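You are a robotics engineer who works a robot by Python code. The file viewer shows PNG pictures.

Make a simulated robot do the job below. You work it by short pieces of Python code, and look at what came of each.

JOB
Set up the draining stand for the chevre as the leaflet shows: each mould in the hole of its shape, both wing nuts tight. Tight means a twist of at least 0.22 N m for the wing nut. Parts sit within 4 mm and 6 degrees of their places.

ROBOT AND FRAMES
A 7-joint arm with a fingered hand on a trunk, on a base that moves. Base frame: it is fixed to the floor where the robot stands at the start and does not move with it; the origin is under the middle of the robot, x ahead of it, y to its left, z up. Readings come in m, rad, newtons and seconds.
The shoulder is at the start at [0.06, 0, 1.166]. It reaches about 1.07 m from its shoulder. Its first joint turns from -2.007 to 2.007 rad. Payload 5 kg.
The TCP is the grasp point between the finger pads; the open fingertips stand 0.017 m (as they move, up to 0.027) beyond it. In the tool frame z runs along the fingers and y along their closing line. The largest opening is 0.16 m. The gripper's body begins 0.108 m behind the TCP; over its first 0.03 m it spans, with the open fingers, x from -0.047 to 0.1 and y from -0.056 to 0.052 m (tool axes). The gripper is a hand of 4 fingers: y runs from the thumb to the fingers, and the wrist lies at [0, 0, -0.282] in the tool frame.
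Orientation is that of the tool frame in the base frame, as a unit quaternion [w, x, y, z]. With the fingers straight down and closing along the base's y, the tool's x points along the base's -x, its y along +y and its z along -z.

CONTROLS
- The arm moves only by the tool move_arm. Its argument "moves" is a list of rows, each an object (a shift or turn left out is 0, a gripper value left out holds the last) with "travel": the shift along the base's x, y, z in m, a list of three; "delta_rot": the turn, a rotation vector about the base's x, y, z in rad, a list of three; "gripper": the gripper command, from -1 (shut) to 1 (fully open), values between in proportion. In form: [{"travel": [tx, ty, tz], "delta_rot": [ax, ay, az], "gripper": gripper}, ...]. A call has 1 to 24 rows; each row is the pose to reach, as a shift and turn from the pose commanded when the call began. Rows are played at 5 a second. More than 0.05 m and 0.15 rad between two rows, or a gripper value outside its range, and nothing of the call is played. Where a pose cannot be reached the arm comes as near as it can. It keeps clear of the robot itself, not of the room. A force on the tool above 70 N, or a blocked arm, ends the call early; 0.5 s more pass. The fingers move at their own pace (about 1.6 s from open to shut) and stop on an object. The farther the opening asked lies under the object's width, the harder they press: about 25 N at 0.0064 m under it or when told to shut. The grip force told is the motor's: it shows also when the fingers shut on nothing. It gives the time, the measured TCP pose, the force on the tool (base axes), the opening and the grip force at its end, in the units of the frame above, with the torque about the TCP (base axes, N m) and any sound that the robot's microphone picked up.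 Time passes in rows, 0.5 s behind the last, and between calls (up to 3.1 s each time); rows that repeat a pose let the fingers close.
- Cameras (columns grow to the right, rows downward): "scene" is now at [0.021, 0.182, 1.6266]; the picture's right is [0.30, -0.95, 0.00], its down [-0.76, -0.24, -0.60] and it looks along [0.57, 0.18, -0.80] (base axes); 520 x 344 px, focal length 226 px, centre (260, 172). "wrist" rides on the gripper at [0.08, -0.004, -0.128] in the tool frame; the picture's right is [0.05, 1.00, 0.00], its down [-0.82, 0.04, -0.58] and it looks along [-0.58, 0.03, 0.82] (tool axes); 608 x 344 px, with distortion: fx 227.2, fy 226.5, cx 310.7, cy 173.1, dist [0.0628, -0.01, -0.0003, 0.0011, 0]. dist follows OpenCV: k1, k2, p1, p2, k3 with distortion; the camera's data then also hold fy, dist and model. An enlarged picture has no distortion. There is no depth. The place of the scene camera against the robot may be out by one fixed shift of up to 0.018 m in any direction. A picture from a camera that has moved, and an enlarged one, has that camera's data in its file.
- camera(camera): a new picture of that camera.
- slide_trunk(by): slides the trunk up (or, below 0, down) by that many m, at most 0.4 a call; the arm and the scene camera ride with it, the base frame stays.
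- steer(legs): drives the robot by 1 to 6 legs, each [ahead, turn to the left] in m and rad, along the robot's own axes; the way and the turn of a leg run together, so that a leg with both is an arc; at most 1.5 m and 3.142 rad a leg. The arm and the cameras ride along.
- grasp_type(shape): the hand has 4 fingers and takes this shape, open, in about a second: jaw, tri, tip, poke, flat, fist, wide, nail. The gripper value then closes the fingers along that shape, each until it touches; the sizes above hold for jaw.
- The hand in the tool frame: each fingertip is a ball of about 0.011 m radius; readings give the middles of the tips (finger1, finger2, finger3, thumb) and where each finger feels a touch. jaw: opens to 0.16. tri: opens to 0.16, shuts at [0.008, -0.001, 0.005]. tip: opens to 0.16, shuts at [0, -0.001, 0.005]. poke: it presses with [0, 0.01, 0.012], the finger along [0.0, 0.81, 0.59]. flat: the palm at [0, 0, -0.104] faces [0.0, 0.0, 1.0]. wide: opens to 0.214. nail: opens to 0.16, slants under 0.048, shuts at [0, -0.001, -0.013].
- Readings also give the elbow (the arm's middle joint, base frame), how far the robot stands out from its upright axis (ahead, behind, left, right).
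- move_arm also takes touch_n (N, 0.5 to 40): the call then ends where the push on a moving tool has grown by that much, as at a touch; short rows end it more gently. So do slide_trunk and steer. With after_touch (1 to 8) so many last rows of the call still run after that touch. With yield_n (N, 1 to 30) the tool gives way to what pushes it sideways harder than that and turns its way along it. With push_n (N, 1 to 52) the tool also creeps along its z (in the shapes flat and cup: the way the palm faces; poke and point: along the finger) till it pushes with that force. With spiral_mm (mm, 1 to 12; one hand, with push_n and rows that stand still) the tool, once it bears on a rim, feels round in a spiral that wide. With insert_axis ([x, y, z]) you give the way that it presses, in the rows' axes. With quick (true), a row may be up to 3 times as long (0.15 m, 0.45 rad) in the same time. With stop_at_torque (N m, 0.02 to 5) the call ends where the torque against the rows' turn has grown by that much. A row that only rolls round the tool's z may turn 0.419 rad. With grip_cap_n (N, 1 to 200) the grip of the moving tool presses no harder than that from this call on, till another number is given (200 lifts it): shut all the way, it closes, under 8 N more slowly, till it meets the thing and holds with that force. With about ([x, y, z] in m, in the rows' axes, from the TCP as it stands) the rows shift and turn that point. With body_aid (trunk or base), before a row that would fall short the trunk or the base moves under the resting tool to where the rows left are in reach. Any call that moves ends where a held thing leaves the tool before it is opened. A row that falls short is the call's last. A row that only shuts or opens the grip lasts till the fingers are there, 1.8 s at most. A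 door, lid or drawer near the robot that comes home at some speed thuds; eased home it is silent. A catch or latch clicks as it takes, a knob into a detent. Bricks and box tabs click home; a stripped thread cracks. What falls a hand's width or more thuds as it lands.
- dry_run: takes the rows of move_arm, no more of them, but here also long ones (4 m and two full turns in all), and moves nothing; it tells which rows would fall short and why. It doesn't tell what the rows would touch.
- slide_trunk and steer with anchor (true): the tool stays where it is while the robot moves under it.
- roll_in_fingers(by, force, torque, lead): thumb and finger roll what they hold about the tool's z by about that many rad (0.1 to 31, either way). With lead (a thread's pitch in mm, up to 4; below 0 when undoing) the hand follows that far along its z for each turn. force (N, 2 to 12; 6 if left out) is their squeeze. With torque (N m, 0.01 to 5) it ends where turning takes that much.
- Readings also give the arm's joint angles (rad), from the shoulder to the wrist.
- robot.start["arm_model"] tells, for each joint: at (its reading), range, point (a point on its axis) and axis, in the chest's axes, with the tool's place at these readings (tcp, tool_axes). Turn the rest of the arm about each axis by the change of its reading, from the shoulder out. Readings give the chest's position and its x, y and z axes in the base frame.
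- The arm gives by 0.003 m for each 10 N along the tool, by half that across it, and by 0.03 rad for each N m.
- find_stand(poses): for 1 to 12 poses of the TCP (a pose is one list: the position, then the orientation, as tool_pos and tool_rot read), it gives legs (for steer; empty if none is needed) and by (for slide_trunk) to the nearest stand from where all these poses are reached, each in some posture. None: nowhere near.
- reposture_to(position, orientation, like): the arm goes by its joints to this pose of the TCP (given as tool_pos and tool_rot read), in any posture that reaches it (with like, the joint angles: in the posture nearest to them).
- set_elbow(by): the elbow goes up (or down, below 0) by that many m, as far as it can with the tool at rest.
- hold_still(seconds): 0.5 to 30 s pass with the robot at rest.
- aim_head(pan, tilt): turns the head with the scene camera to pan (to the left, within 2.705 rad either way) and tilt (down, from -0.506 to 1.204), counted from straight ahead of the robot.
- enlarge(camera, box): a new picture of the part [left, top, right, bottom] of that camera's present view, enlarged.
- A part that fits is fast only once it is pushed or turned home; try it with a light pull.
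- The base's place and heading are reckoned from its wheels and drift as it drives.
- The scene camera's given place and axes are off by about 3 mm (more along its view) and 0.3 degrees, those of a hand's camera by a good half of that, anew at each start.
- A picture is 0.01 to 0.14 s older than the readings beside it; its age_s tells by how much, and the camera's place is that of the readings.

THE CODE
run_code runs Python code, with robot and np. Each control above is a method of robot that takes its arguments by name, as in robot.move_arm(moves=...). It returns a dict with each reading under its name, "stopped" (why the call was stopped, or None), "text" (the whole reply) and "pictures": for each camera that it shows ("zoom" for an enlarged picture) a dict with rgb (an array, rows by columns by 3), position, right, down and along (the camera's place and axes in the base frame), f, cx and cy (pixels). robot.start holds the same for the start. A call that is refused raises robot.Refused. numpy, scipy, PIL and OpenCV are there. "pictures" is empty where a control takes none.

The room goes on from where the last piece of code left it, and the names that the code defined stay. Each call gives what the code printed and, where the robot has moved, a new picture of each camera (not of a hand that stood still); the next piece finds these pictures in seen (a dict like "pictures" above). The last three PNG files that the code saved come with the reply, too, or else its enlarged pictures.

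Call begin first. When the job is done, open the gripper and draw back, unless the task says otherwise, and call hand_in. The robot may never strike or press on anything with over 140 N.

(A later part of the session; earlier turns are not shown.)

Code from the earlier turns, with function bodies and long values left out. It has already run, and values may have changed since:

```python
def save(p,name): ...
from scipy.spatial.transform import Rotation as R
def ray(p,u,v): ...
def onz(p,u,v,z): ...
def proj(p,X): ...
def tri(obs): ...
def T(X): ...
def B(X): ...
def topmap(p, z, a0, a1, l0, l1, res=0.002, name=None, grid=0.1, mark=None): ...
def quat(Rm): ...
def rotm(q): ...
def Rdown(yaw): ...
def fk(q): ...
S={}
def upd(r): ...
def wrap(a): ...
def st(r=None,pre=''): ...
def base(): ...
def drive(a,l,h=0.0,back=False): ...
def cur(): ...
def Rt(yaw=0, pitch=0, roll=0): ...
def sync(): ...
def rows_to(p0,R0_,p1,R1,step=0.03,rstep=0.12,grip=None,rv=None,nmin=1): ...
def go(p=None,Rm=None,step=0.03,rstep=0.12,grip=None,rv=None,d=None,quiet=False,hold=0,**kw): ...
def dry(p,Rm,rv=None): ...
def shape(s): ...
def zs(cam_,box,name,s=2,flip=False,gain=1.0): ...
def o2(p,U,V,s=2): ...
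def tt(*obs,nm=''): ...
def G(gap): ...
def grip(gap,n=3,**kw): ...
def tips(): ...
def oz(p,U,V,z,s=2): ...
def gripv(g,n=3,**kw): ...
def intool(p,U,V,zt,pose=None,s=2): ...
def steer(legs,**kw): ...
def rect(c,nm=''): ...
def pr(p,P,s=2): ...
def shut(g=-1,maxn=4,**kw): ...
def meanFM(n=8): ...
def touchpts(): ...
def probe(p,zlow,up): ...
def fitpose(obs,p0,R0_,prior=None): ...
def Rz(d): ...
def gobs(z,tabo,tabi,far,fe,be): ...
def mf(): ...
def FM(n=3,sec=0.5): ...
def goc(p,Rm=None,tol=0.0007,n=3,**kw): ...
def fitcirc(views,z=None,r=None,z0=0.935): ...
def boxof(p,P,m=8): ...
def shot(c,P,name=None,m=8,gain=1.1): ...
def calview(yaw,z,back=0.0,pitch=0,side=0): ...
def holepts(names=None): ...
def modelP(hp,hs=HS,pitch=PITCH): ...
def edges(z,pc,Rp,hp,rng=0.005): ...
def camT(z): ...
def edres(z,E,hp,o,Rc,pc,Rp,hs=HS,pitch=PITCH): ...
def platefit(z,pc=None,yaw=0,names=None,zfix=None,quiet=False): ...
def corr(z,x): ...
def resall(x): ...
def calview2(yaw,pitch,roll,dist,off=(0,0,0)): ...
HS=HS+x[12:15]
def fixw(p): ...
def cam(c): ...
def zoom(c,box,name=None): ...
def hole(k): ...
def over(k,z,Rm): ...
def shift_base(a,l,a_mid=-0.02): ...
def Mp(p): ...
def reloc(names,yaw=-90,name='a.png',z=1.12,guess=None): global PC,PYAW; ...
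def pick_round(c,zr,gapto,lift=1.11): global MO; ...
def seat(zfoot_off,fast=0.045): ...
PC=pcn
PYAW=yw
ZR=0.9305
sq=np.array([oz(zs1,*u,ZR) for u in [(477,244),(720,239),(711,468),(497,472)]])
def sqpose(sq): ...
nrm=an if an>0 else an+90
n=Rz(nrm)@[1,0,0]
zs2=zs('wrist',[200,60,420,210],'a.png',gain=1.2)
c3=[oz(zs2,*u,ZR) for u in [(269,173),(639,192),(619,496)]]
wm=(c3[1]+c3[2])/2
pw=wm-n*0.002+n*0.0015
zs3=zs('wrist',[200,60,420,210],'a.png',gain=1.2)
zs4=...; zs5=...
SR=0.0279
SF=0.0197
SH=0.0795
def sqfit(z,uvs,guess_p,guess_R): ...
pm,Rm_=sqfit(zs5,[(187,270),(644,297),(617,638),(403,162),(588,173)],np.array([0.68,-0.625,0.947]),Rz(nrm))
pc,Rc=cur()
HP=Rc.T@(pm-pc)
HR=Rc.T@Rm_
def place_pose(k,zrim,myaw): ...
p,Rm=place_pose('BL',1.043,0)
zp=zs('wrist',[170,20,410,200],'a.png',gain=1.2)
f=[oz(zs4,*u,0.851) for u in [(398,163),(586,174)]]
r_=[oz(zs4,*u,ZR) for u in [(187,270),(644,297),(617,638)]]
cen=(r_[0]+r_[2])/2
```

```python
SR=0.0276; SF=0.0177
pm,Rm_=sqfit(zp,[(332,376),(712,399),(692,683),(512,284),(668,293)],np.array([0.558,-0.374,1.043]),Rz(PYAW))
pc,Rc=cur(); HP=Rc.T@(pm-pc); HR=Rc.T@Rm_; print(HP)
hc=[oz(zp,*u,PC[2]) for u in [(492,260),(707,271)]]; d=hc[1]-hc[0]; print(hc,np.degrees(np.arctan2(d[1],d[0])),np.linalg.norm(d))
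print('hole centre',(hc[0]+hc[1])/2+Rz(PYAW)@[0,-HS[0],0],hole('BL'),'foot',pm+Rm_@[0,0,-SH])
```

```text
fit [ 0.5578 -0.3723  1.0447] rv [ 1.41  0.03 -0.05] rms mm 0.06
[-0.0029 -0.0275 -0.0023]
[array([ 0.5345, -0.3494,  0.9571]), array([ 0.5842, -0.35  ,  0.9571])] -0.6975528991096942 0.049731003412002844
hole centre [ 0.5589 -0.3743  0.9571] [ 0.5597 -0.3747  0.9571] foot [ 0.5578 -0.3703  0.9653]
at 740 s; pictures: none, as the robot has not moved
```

```python
p,Rm=place_pose('BL',1.04,0.2); go(p,Rm,step=0.004,touch_n=2,hold=1,quiet=True)
p,Rm=place_pose('BL',1.003,0.2); go(p,Rm,step=0.003,touch_n=1.5,hold=2)
pc,Rc=cur(); print(pc+Rc@HP-hole('BL'),np.degrees(R.from_matrix(Rc@HR).as_rotvec()))
zp=zs('wrist',[170,20,410,200],'a.png',gain=1.2)
```

```text
t=744 T [ 0.5864 -0.3733  0.9985] rv [ -1.8   1.2 -90.7] F [ 0.8 -1.1  0.6] M [-0.    0.04  0.01] gap 0.0 gf 8.3 stop: None
    mean force: [-0.04, 0.08, -0.51] | touch: [-, [-0.001, 0.002, 0.0062], -, [0.0003, -0.0011, 0.0041]] | joints allow a turn about the tool's z of: [4.712, -4.014]
[-0.0007 -0.0011  0.0446] [ 0.0852 -0.092  -0.7208]
at 744 s; pictures: scene, wrist, a.png
```

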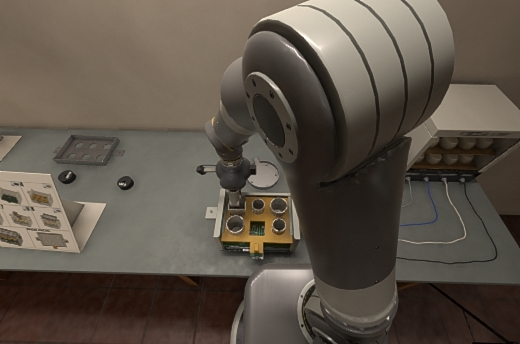

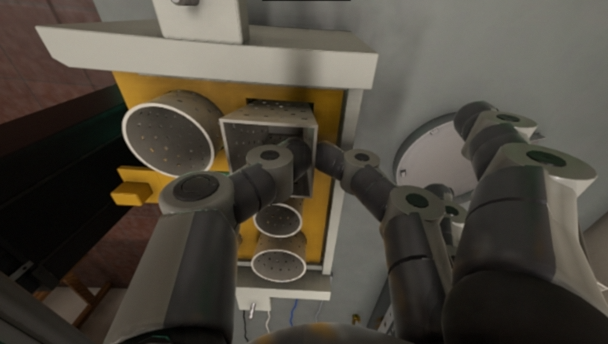

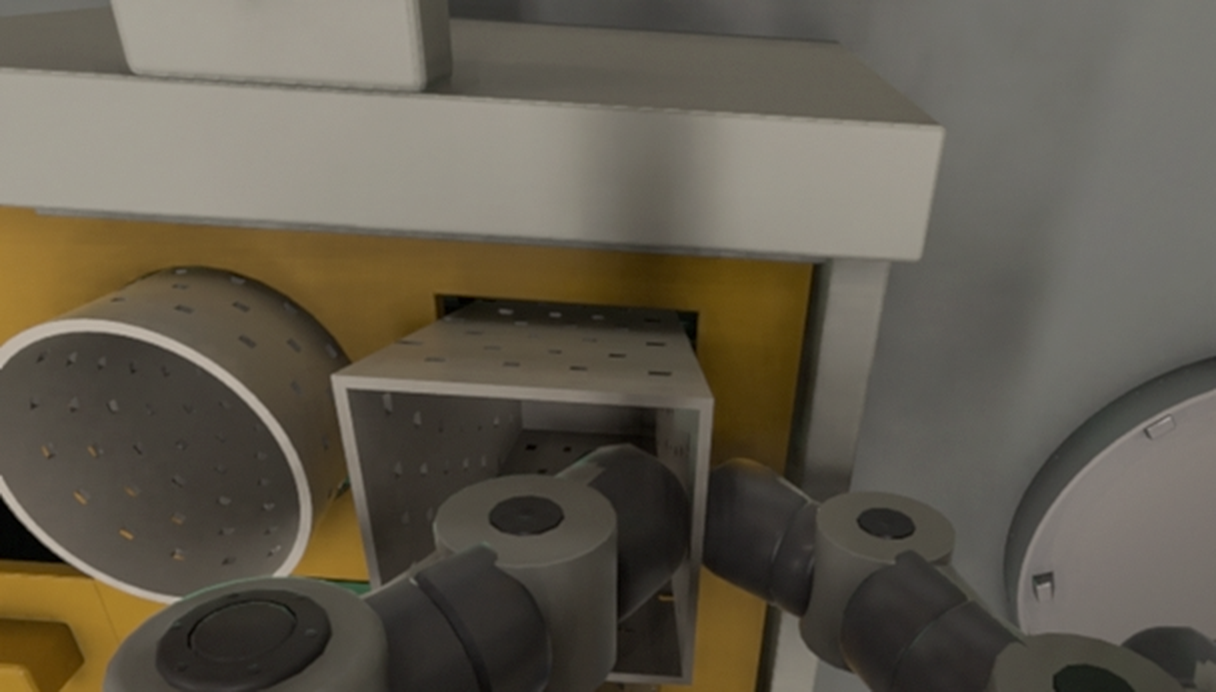

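```python
go(d=[0.0003,0.0006,-0.017],step=0.001,touch_n=2)
pc,Rc=cur(); print(pc+Rc@HP,touchpts())
zp=zs('wrist',[170,20,410,200],'a.png',gain=1.2)
```

```text
t=748 T [ 0.5868 -0.3713  0.986 ] rv [ -1.8   1.2 -90.7] F [ 0.2 -0.1  1.9] M [ 0.    0.   -0.02] gap 0.0 gf 8.3 stop: stopped in row 16: the force on the tool changed by as much as was asked; the commanded pose now lies on the row's line, as far along as the tool got
    touch: [-, [0.0004, 0.0022, 0.0058], -, [0.0001, -0.0009, 0.0045]] | joints allow a turn about the tool's z of: [4.538, -4.014] | stopped in row 16: the force on the tool changed by as much as was asked; the commanded pose now lies on the row's line, as far along as the tool got
[ 0.5594 -0.3739  0.9892] [None, array([ 0.5889, -0.371 ,  0.9801]), None, array([ 0.5858, -0.3712,  0.9815])]
at 748 s; pictures: scene, wrist, a.png
```

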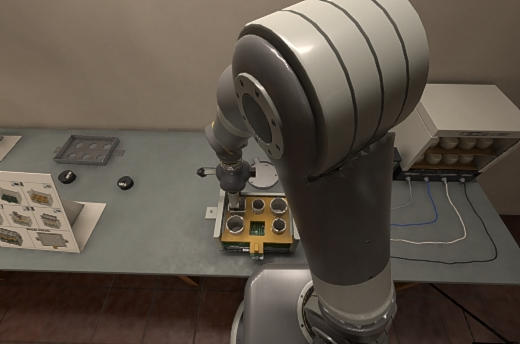

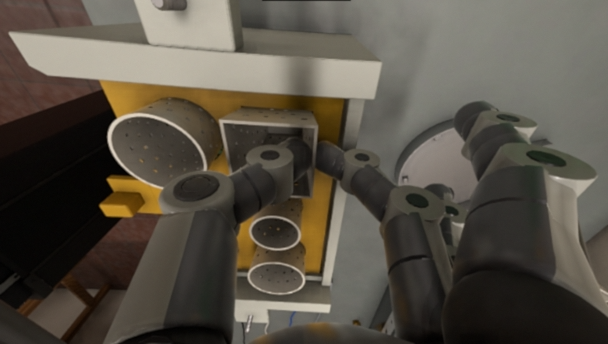

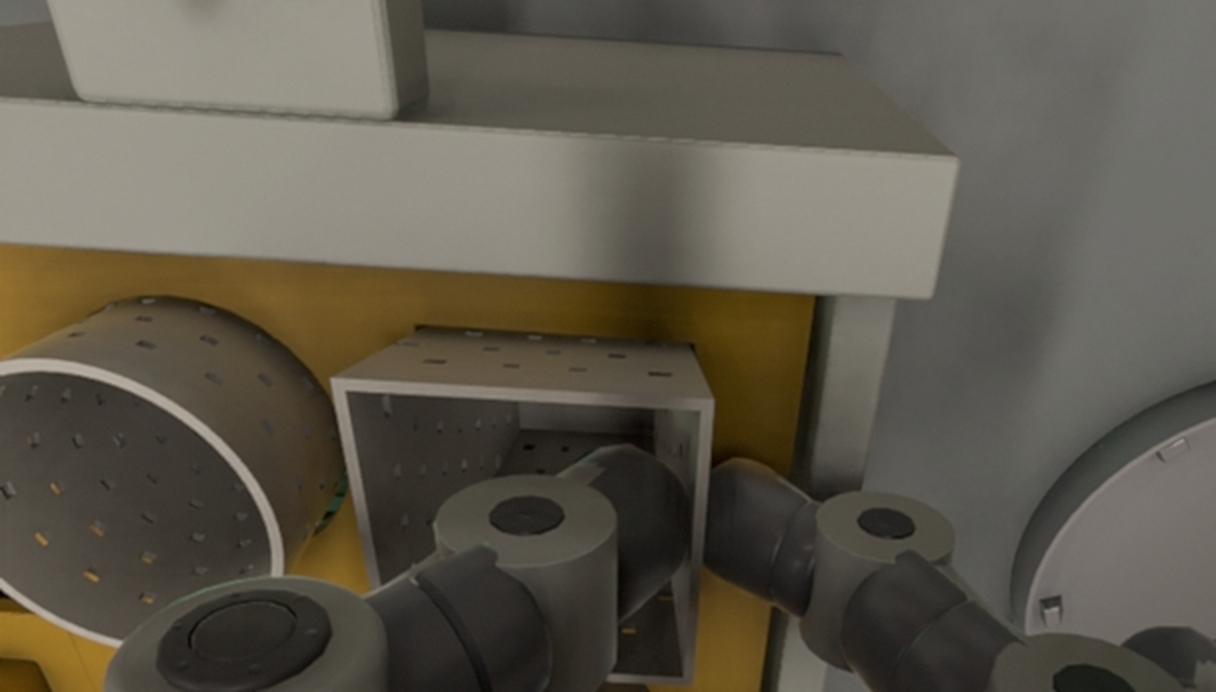

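```python
grip(0.010,n=2); print(touchpts())
go(d=[0,0,0.035],step=0.005,touch_n=2)
go([0.62,-0.42,1.10],Rt(-90),quiet=True)
go([0.86,-0.60,1.08],Rt(0),quiet=True,hold=1); grip(0.12,n=1); print(S['joint angles'])
zs1=zs('wrist',[120,40,480,250],'a.png',gain=1.2)
```

```text
t=749 T [ 0.5871 -0.3725  0.9869] rv [ -1.8   1.2 -90.7] F [-0.6 -0.3 -0.2] M [ 0.01  0.02 -0.01] gap 0.0087 gf 0.0 stop: None
    mean force: [0.03, 0.03, 0.45] | joints allow a turn about the tool's z of: [4.538, -4.014]
   tips [[0.0303, 0.122, -0.0117], [0.0007, 0.0164, 0.0071], [-0.0297, 0.125, -0.0153], [-0.0003, -0.0162, 0.0036]]
None
 t=751 T [ 0.5867 -0.3726  1.0233] rv [ -1.7   1.3 -90.7] F [ 0.3 -0.2  0.5] M [ 0.03  0.   -0.02] gap 0.0087 gf 0.2 stop: None
    joints allow a turn about the tool's z of: [4.712, -3.491]
 t=757 T [ 0.8601 -0.5997  1.0802] rv [-0.  -0.1 -0.4] F [0.2 0.3 0.1] M [ 0.03 -0.01  0.01] gap 0.1191 gf 0.1 stop: None
    mean force: [-0.09, -0.08, -0.04] | joints allow a turn about the tool's z of: [6.283, -1.222]
   tips [[0.0302, 0.1234, -0.0145], [-0.0001, 0.0696, 0.0062], [-0.0297, 0.125, -0.0153], [-0.0002, -0.0729, 0.0046]]
[-0.159, 0.578, -0.237, 1.484, -0.218, 1.293, -2.019]
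at 757 s; pictures: scene, wrist, a.png
```

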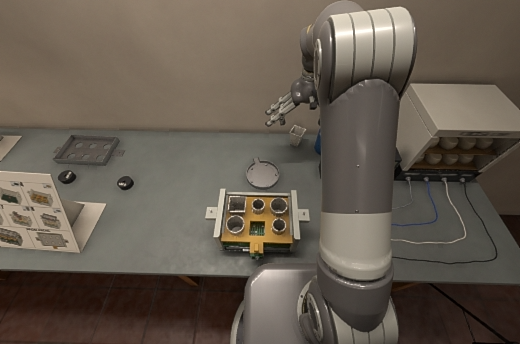

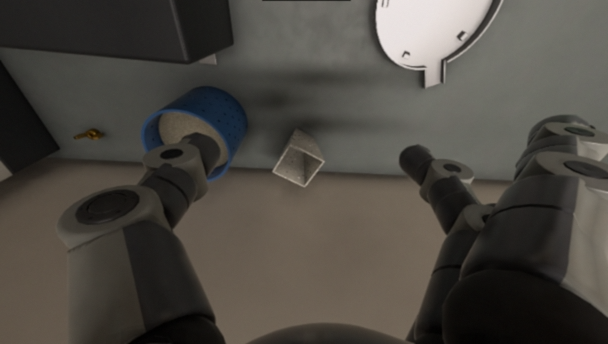

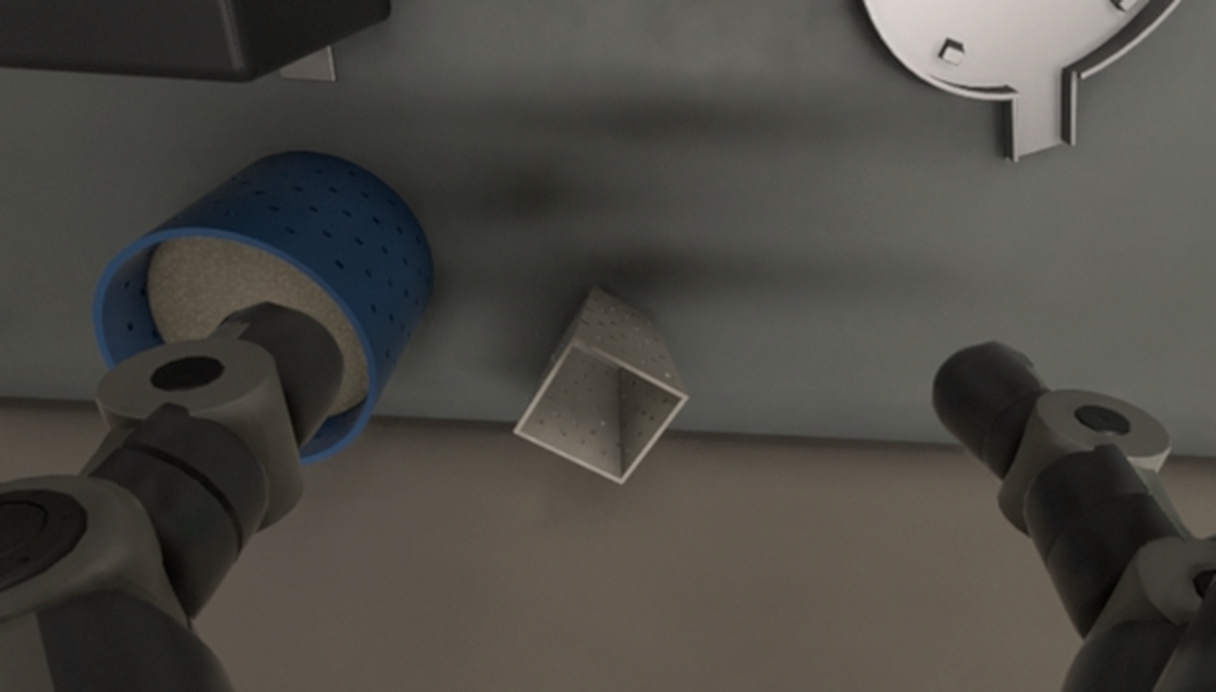

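```python
sq=np.array([oz(zs1,*u,ZR) for u in [(575,339),(690,397),(622,485),(513,433)]]); rect(sq,'rim')
sc_,an,sz=sqpose(sq); print(sc_,an,sz)
print('edge',oz(zs1,760,432,0.851),oz(zs1,400,414,0.851),'shadow end',oz(zs1,760,444,0.851))
print('blue base',oz(zs1,300,151,0.851),oz(zs1,433,275,0.851))
def intoolx(p,U,V,xt,s=2):
    o,d=ray(*o2(p,U,V,s)); pc,Rc=p['pose']
    o=Rc.T@(T(o)-pc); d=Rc.T@T(d); return o+d*(xt-o[0])/d[0]
for xt in (0.014,0.018): print(xt,intoolx(zs2,20,575,xt),intoolx(zs2,345,433,xt))
w_=cam('wrist'); w_['pose']=cur()
print('nut2',oz(w_,89,134,0.856,s=1))
```

```text
rim centre [ 0.9628 -0.6142  0.9305] sides [0.0549, 0.0563, 0.0557, 0.0549] angles [-27.55, -29.11, -29.0, -29.94]
[ 0.9628 -0.6142  0.9305] -28.90125497403454 0.05548227686155942
edge [ 1.0224 -0.5264  0.851 ] [ 1.0196 -0.7285  0.851 ] shadow end [ 1.0308 -0.5252  0.851 ]
blue base [ 0.8789 -0.7539  0.851 ] [ 0.9358 -0.7009  0.851 ]
0.014 [ 0.014  -0.0555 -0.0464] [ 0.014  -0.0312 -0.0183]
0.018 [ 0.018  -0.0522 -0.0513] [ 0.018  -0.0294 -0.025 ]
nut2 [ 0.9649 -0.9515  0.856 ]
at 757 s; pictures: none, as the robot has not moved
```

```python
nrm=an+180; n=Rz(nrm)@[1,0,0]
grip(0.018,n=2)
pw=sc_+n*(sz/2-0.002)+n*0.0015
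go([0.88,-0.57,1.0],Rt(nrm-90,0,-4),quiet=True); print(S['joint angles'])
go([pw[0],pw[1],0.962],step=0.005,hold=2,touch_n=2)
zs2=zs('wrist',[200,60,420,210],'a.png',gain=1.2); print(tips(),S['joint angles'])
```

```text
t=760 T [ 0.8601 -0.5997  1.0801] rv [-0.  -0.1 -0.4] F [ 0.1 -0.2 -0.3] M [-0.01 -0.01  0.01] gap 0.0177 gf 0.0 stop: None
    mean force: [0.0, -0.16, -0.01] | joints allow a turn about the tool's z of: [6.283, -1.222]
   tips [[0.0297, 0.1247, -0.0153], [0.0, 0.0209, 0.0069], [-0.0297, 0.125, -0.0153], [-0.0007, -0.0217, 0.0038]]
[-0.054, 0.675, -0.002, 1.524, -0.323, 1.037, -2.815]
 t=766 T [ 0.9388 -0.6025  0.9632] rv [-3.3 -2.2 60.6] F [ 0.5 -1.6 -0.2] M [-0.03 -0.01 -0.02] gap 0.0179 gf 0.0 stop: None
    mean force: [-0.3, 0.0, -0.24] | joints allow a turn about the tool's z of: [6.283, -0.349]
[[ 0.8149 -0.5668  0.9702]
 [ 0.921  -0.5925  0.9549]
 [ 0.8438 -0.5149  0.9704]
 [ 0.9582 -0.6126  0.9608]] [0.003, 0.864, 0.005, 1.285, -0.342, 1.096, -2.883]
at 766 s; pictures: scene, wrist, a.png
```

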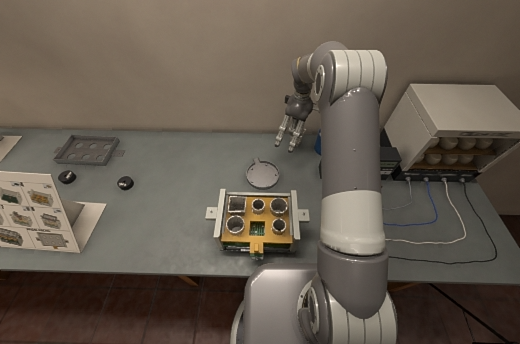

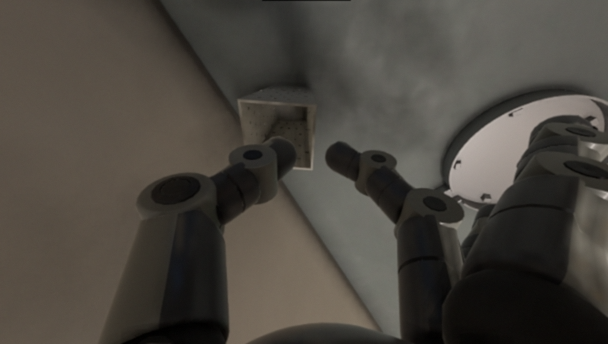

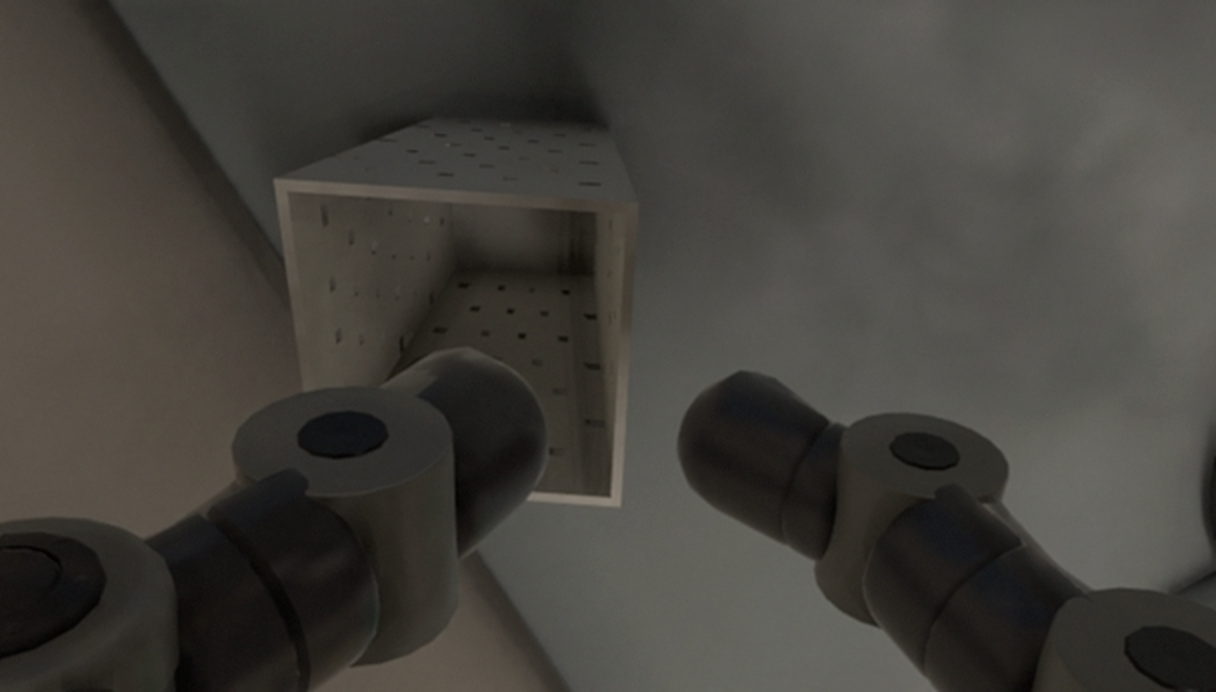

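```python
pm,Rm_=sqfit(zs2,[(274,179),(639,203),(621,507),(433,117),(606,126)],np.array([0.963,-0.614,ZR]),Rz(nrm))
c3=[oz(zs2,*u,ZR) for u in [(274,179),(639,203),(621,507)]]
wm=(c3[1]+c3[2])/2; pw=wm-n*0.002+n*0.0008
go([pw[0],pw[1],0.9285],step=0.004,touch_n=1.5,hold=1)
print(cur()[0]-pw,tips())
if not S['stopped']:
    shut(-1,grip_cap_n=8); print(touchpts())
    go(d=[0,0,0.015],step=0.004,hold=1)
    go(d=[-0.06,0.02,0.02],step=0.01,hold=2)
    zs5=zs('wrist',[200,60,420,210],'c.png',gain=1.4)
```

```text
fit [ 0.9621 -0.6148  0.9328] rv [-0.27 -1.07 -0.26] rms mm 0.41
 t=768 T [ 0.9394 -0.6017  0.9298] rv [-3.6 -2.2 60.5] F [ 0.6  0.1 -0.6] M [-0.02  0.02 -0.03] gap 0.0179 gf 0.1 stop: None
    joints allow a turn about the tool's z of: [6.283, -0.349]
[-0.0002 -0.0004 -0.0007] [[ 0.8155 -0.566   0.9363]
 [ 0.9217 -0.5917  0.9215]
 [ 0.8444 -0.5141  0.9364]
 [ 0.9588 -0.6119  0.9275]]
 t=770 T [ 0.9395 -0.6018  0.9297] rv [-3.4 -2.1 60.6] F [0.  0.5 0.7] M [-0.   -0.02  0.02] gap 0.0 gf 7.7 stop: None
    mean force: [-0.12, -0.13, 0.15] | touch: [-, [-0.0004, 0.0012, 0.0065], -, [0.0002, -0.0025, 0.0047]] | joints allow a turn about the tool's z of: [6.283, -0.349]
   tips [[0.0305, 0.1, 0.0026], [0.0, 0.0094, 0.0056], [-0.03, 0.0998, 0.0039], [0.0, -0.012, 0.0034]]
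[None, array([ 0.939 , -0.601 ,  0.9231]), None, array([ 0.9418, -0.6033,  0.9252])]
 t=772 T [ 0.9411 -0.6019  0.9449] rv [-3.4 -2.2 60.5] F [-0.2 -0.2 -1.3] M [-0.02  0.03 -0.02] gap 0.0 gf 7.7 stop: None
    touch: [-, [-0.0002, 0.0008, 0.0058], -, [0.0003, -0.0017, 0.0043]] | joints allow a turn about the tool's z of: [6.283, -0.349]
 t=774 T [ 0.8799 -0.5817  0.965 ] rv [-3.6 -2.3 61. ] F [-0.8  0.4 -0.1] M [-0.01 -0.03  0.04] gap 0.0 gf 7.8 stop: None
    mean force: [-0.33, -0.32, -0.04] | touch: [-, [0.0005, 0.0006, 0.0057], -, [0.0, -0.0023, 0.0037]] | joints allow a turn about the tool's z of: [6.283, -0.524]
at 774 s; pictures: scene, wrist, c.png
```

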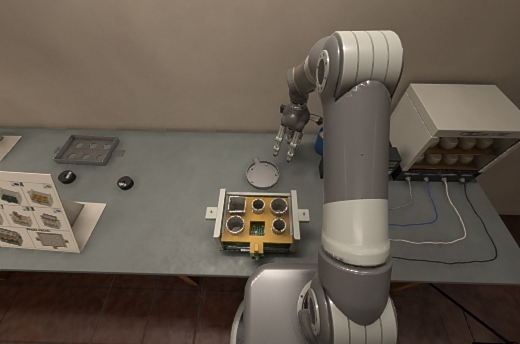

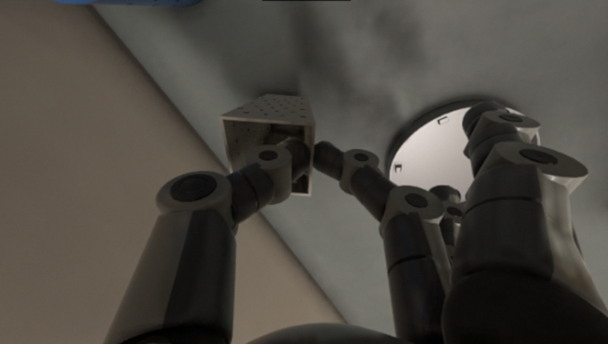

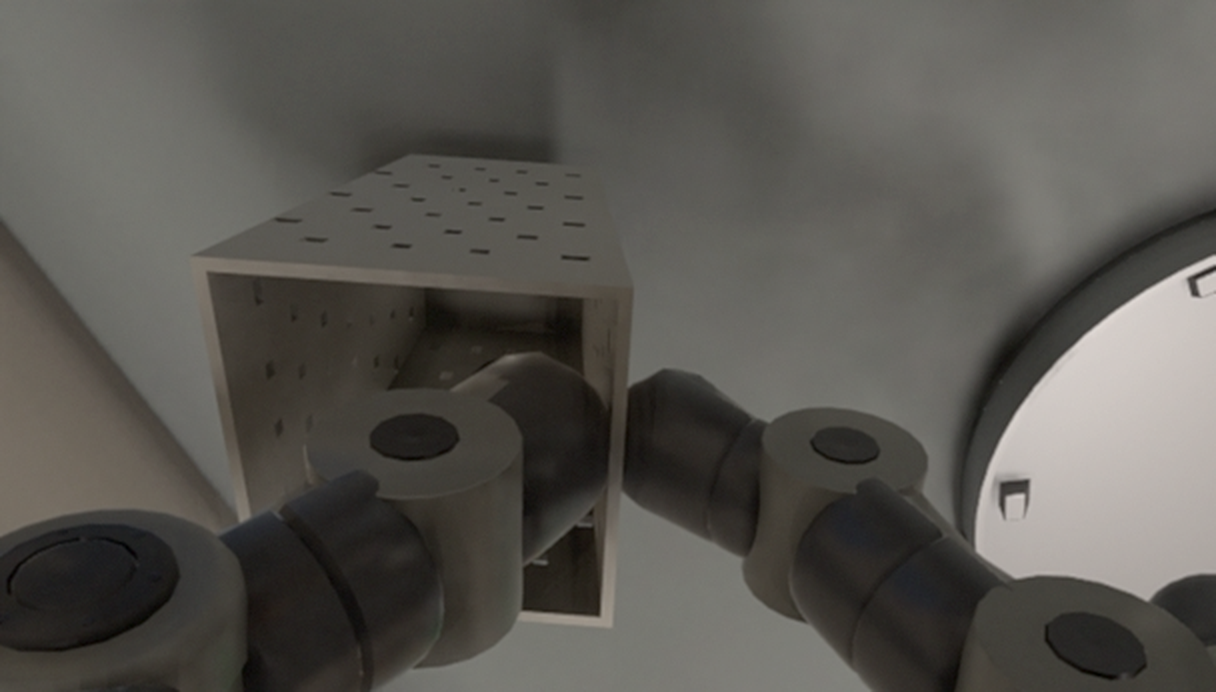

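```python
pm,Rm_=sqfit(zs5,[(192,257),(632,288),(612,627),(409,154),(594,168)],np.array([0.905,-0.595,0.967]),Rz(nrm))
pc,Rc=cur(); HP=Rc.T@(pm-pc); HR=Rc.T@Rm_; print(HP)
go([0.80,-0.55,1.12],step=0.02,quiet=True)
steer([[-0.14,0.0]])
p,Rm=place_pose('FM',1.12,180); dry(p,Rm)
go(p,Rm,hold=2); print(S['joint angles'])
zp=zs('wrist',[170,0,470,200],'a.png',gain=1.2)
```

```text
fit [ 0.9029 -0.5939  0.9653] rv [-0.5  -0.68 -0.14] rms mm 0.1
[-0.0004 -0.026   0.0015]
 t=778 T [ 0.6626 -0.5531  1.1202] rv [-3.5 -2.2 61. ] F [ 0.4  0.6 -0.2] M [ 0.    0.02 -0.01] gap 0.0 gf 8.1 stop: None
    touch: [-, [0.0001, 0.001, 0.0059], -, [-0.0004, -0.0019, 0.0044]]
base (array([ 0.0528, -0.6066]), 0.016999999999999904)
every row is in reach
fingertips at the last pose, as now bent (base frame): [[0.577, -0.142, 1.112], [0.631, -0.064, 1.114], [0.542, -0.094, 1.112], [0.647, -0.051, 1.118]]
 t=780 T [ 0.4664 -0.4414  1.1228] rv [-2.5 -2.5 89.2] F [ 0.2 -0.4  0.3] M [ 0.   -0.01  0.01] gap 0.0 gf 8.0 stop: None
    mean force: [-0.68, -0.03, -0.04] | touch: [-, [-0.0001, 0.0014, 0.0061], -, [0.0009, -0.0019, 0.0038]] | joints allow a turn about the tool's z of: [5.934, 0.0]
[-0.213, -0.035, 0.222, 2.199, -0.314, 1.086, -2.962]
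at 780 s; pictures: scene, wrist, a.png
```

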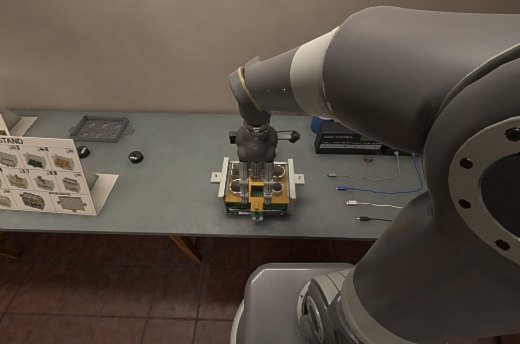

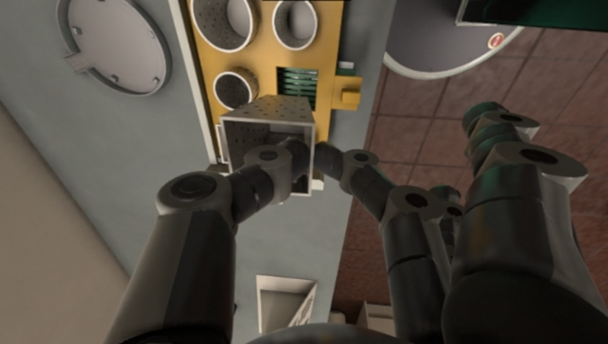

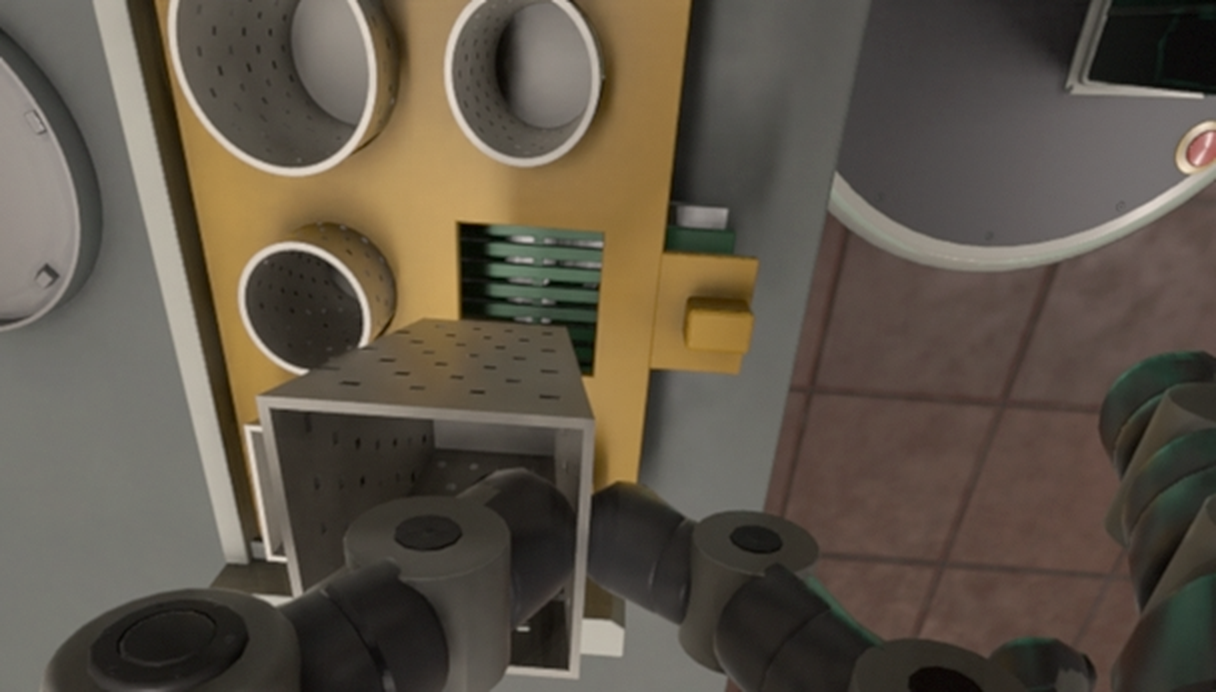

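```python
hc=[oz(zp,*u,PC[2]) for u in [(457,222),(605,232),(594,376)]]; print(hc)
e=[oz(zp,*u,PC[2]) for u in [(690,5),(640,480)]]; d=e[1]-e[0]; yw=np.degrees(np.arctan2(d[1],d[0]))-90; print('yaw',yw)
hcen=(hc[0]+hc[2])/2; print(hcen,hole('FM'))
PYAW=yw; PC=PC+np.r_[(hcen-hole('FM'))[:2],0]
pm,Rm_=sqfit(zp,[(257,396),(595,419),(578,679),(422,319),(567,328)],np.array([0.49,-0.44,1.12]),Rz(180+PYAW))
pc,Rc=cur(); HP=Rc.T@(pm-pc); HR=Rc.T@Rm_; print(HP)
p,Rm=place_pose('FM',0.989,180); dry(p,Rm)
p,Rm=place_pose('FM',1.043,180); go(p,Rm,step=0.01,touch_n=2,hold=2); print(S['joint angles'])
zp=zs('wrist',[170,20,410,200],'a.png',gain=1.2)
```

```text
[array([ 0.5142, -0.4648,  0.9571]), array([ 0.4645, -0.4641,  0.9571]), array([ 0.4657, -0.4146,  0.9571])]
yaw -0.6975176119550355
[ 0.49   -0.4397  0.9571] [ 0.4908 -0.441   0.9571]
fit [ 0.4897 -0.4405  1.1252] rv [-0.1   0.04  0.03] rms mm 0.17
[-0.0012 -0.0233 -0.0011]
every row is in reach
fingertips at the last pose, as now bent (base frame): [[0.577, -0.141, 0.976], [0.63, -0.063, 0.978], [0.541, -0.093, 0.976], [0.647, -0.05, 0.981]]
 t=784 T [ 0.466  -0.4405  1.0416] rv [-2.3 -2.3 89.2] F [ 0.8 -0.4 -1. ] M [-0.   -0.04  0.01] gap 0.0 gf 8.0 stop: None
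    mean force: [0.33, -0.39, -0.71] | touch: [-, [0.0005, 0.001, 0.0064], -, [0.0001, -0.0027, 0.0043]] | joints allow a turn about the tool's z of: [5.934, -0.175]
[-0.223, 0.108, 0.229, 2.288, -0.286, 0.815, -2.822]
at 784 s; pictures: scene, wrist, a.png
```

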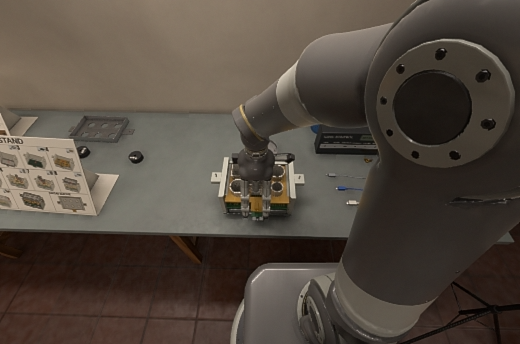

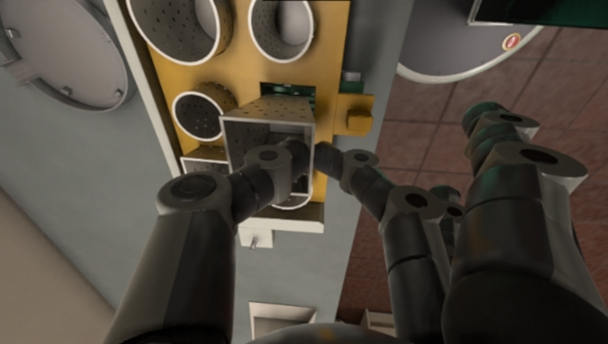

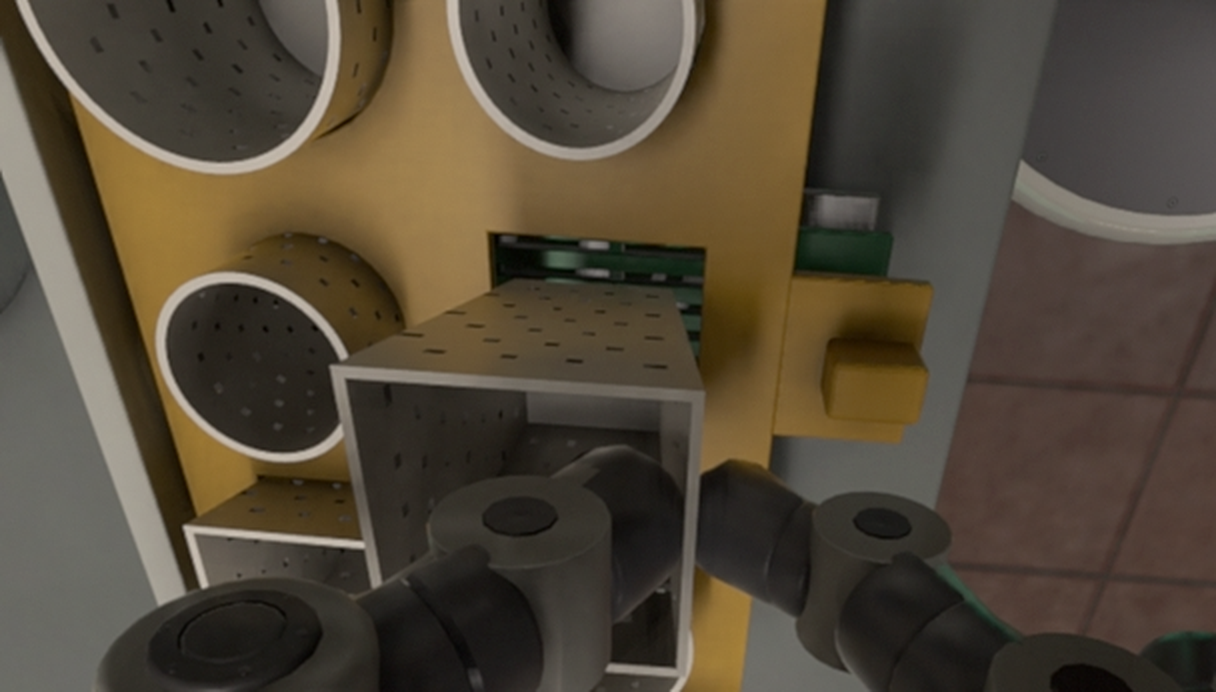

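```python
p,Rm=place_pose('FM',1.003,180)
print(p, cur()[0])
r=go(p,Rm,step=0.003,touch_n=1.5,hold=2)
pc,Rc=cur(); print(pc+Rc@HP)
zs('wrist',[150,40,470,300],'a.png')
```

```text
[ 0.4667 -0.4406  1.0006] [ 0.466  -0.4405  1.0416]
 t=787 T [ 0.466  -0.4397  1.0019] rv [-2.3 -2.3 89.2] F [-0.3 -0.3 -0.6] M [ 0.02 -0.    0.04] gap 0.0 gf 8.0 stop: None
    mean force: [-0.01, 0.07, -0.54] | touch: [-, [0.0005, 0.001, 0.006], -, [-0.0002, -0.0022, 0.0039]] | joints allow a turn about the tool's z of: [6.283, -0.349]
[ 0.4892 -0.4389  1.0042]
at 787 s; pictures: scene, wrist, a.png
```

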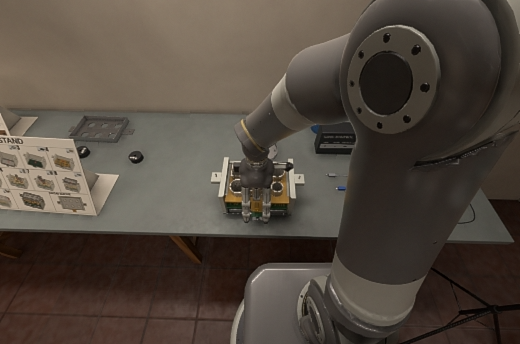

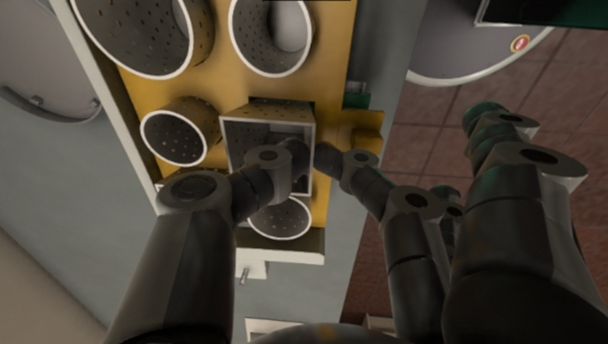

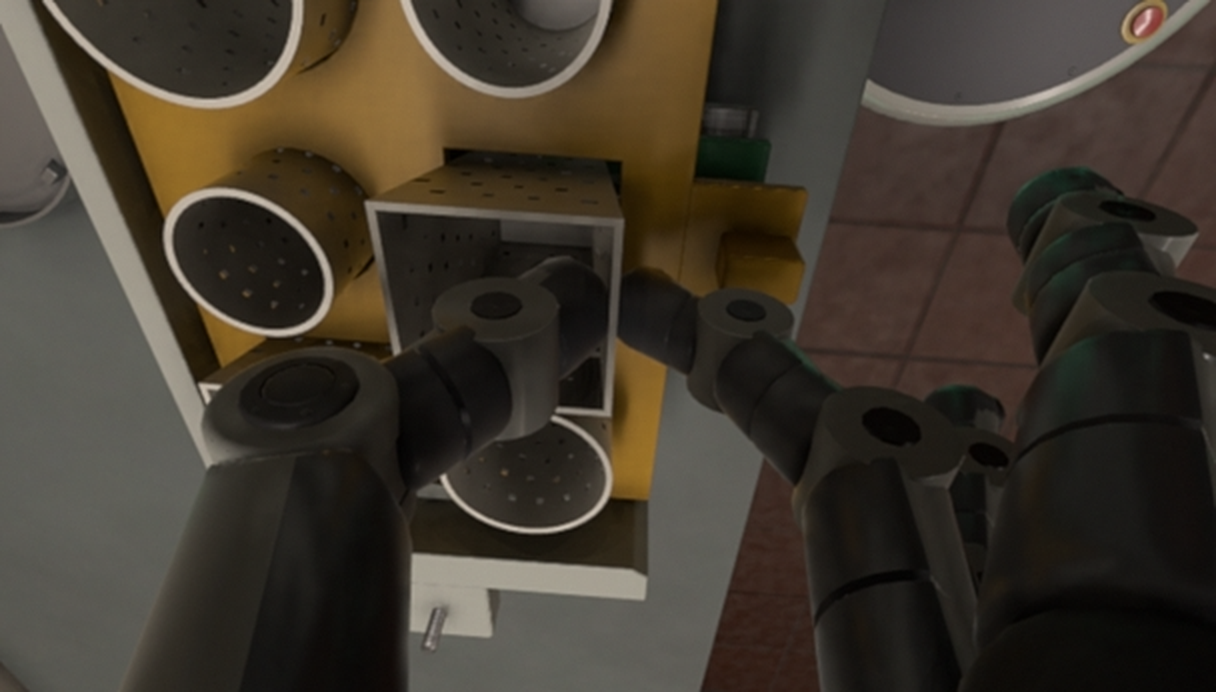

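```python
r=go(d=[0,0,-0.017],step=0.001,touch_n=2)
pc,Rc=cur(); print(pc+Rc@HP)
zs('wrist',[150,40,470,300],'a.png')
```

```text
t=791 T [ 0.4678 -0.442   0.9883] rv [-2.3 -2.3 89.2] F [ 0.4 -0.6  0.3] M [-0.01  0.02  0.  ] gap 0.0 gf 7.5 stop: stopped in row 16: the force on the tool changed by as much as was asked; the commanded pose now lies on the row's line, as far along as the tool got
    touch: [-, [0.0005, 0.0014, 0.0056], -, [0.0004, -0.0027, 0.0032]] | joints allow a turn about the tool's z of: [6.283, -0.873] | stopped in row 16: the force on the tool changed by as much as was asked; the commanded pose now lies on the row's line, as far along as the tool got
[ 0.491  -0.4411  0.9906]
at 791 s; pictures: scene, wrist, a.png
```

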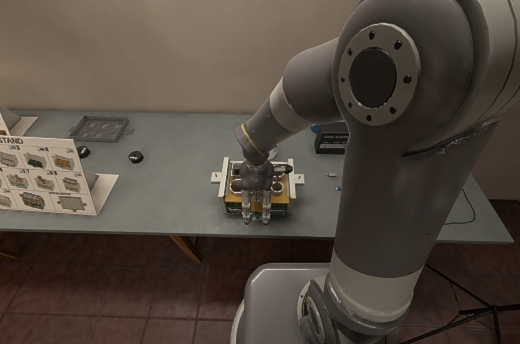

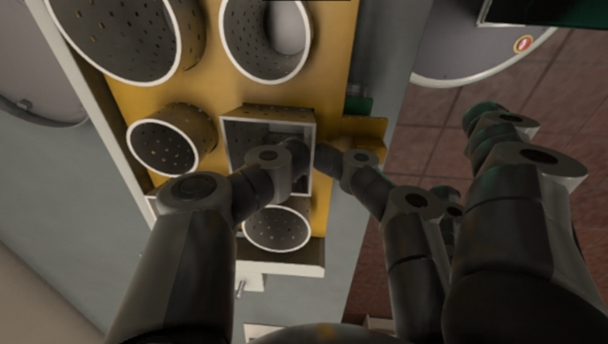

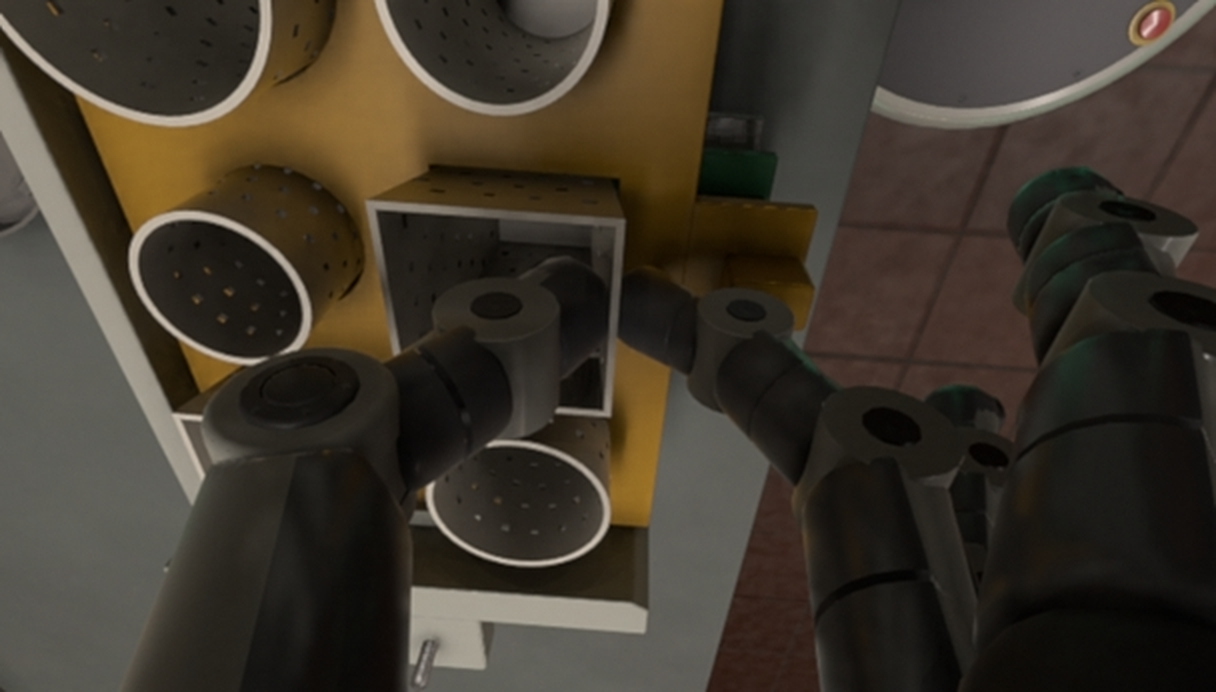

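```python
grip(0.010,n=2)
r=go(d=[0,0,0.035],step=0.005,touch_n=2)
r=go(d=[0,0,0.06],step=0.02)
zs('wrist',[150,0,470,300],'a.png')
```

```text
t=792 T [ 0.4679 -0.4419  0.9881] rv [-2.3 -2.3 89.2] F [-0.3 -0.   0.9] M [-0.01  0.06 -0.02] gap 0.0088 gf 0.0 stop: None
    mean force: [0.14, 0.06, 0.31] | joints allow a turn about the tool's z of: [6.283, -0.873]
   tips [[0.0295, 0.1199, -0.0095], [-0.0005, 0.0141, 0.0073], [-0.0299, 0.1236, -0.0127], [0.0002, -0.0162, 0.0039]]
 t=794 T [ 0.4668 -0.4401  1.0253] rv [-2.4 -2.4 89.1] F [ 0.2 -0.8 -0.3] M [ 0.04 -0.01 -0.02] gap 0.0088 gf 0.0 stop: None
    joints allow a turn about the tool's z of: [5.934, -0.175]
 t=796 T [ 0.4664 -0.4406  1.0818] rv [-2.5 -2.6 89.1] F [-0.2 -0.1  0.7] M [0.   0.04 0.  ] gap 0.0089 gf 0.1 stop: None
    joints allow a turn about the tool's z of: [5.76, 0.0]
at 795 s; pictures: scene, wrist, a.png
```

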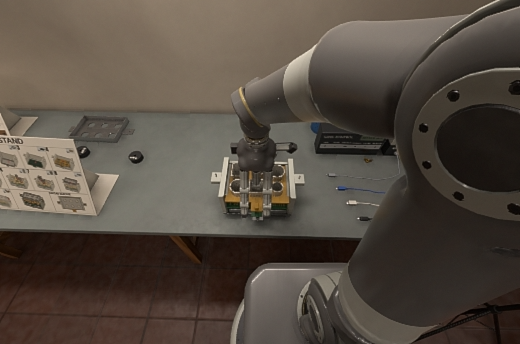

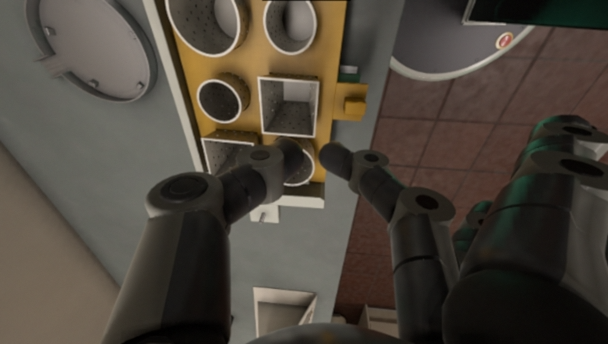

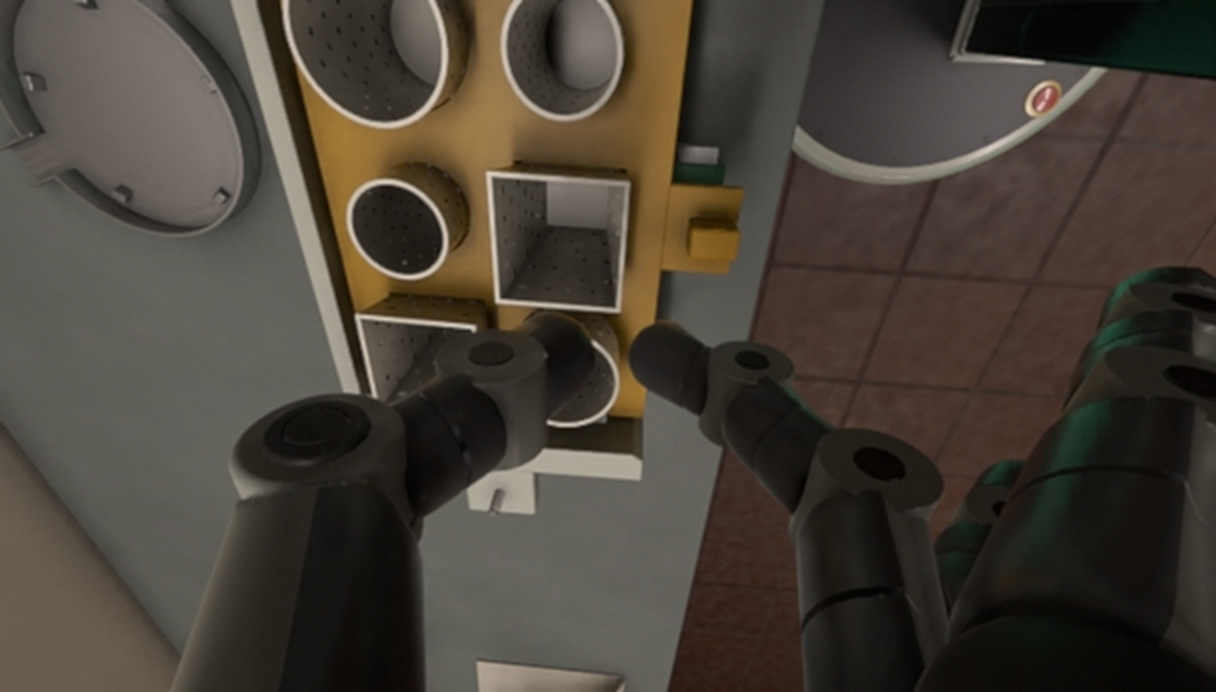

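```python
r=go(d=[0,0,0.03],step=0.02)
gripv(1.0,3)
r=go([0.50,-0.44,1.13],Rt(0,0,0),step=0.02)
V1=cam('wrist')
zs('wrist',[100,20,520,300],'a.png')
```

```text
 t=796 T [ 0.4662 -0.4402  1.1143] rv [-2.5 -2.6 89.1] F [-0.5 -0.8  0. ] M [ 0.02 -0.02  0.01] gap 0.0089 gf 0.0 stop: None
    joints allow a turn about the tool's z of: [5.934, 0.0]
 t=798 T [ 0.4658 -0.4404  1.114 ] rv [-2.5 -2.6 89.1] F [-1.2 -1.  -0.3] M [-0.   -0.02 -0.01] gap 0.1601 gf 0.0 stop: None
    mean force: [0.0, 0.09, 0.09] | joints allow a turn about the tool's z of: [5.934, 0.0]
   tips [[0.0301, 0.1233, -0.0161], [0.0001, 0.091, 0.0068], [-0.0298, 0.1217, -0.0123], [0.0, -0.0924, 0.0037]]
 t=801 T [ 0.4988 -0.4376  1.1298] rv [-0.1 -0.3 -0.1] F [ 0.7 -0.1  0. ] M [ 0.02 -0.01  0.02] gap 0.1601 gf 0.2 stop: None
    joints allow a turn about the tool's z of: [4.363, -1.571]
at 801 s; pictures: scene, wrist, a.png
```

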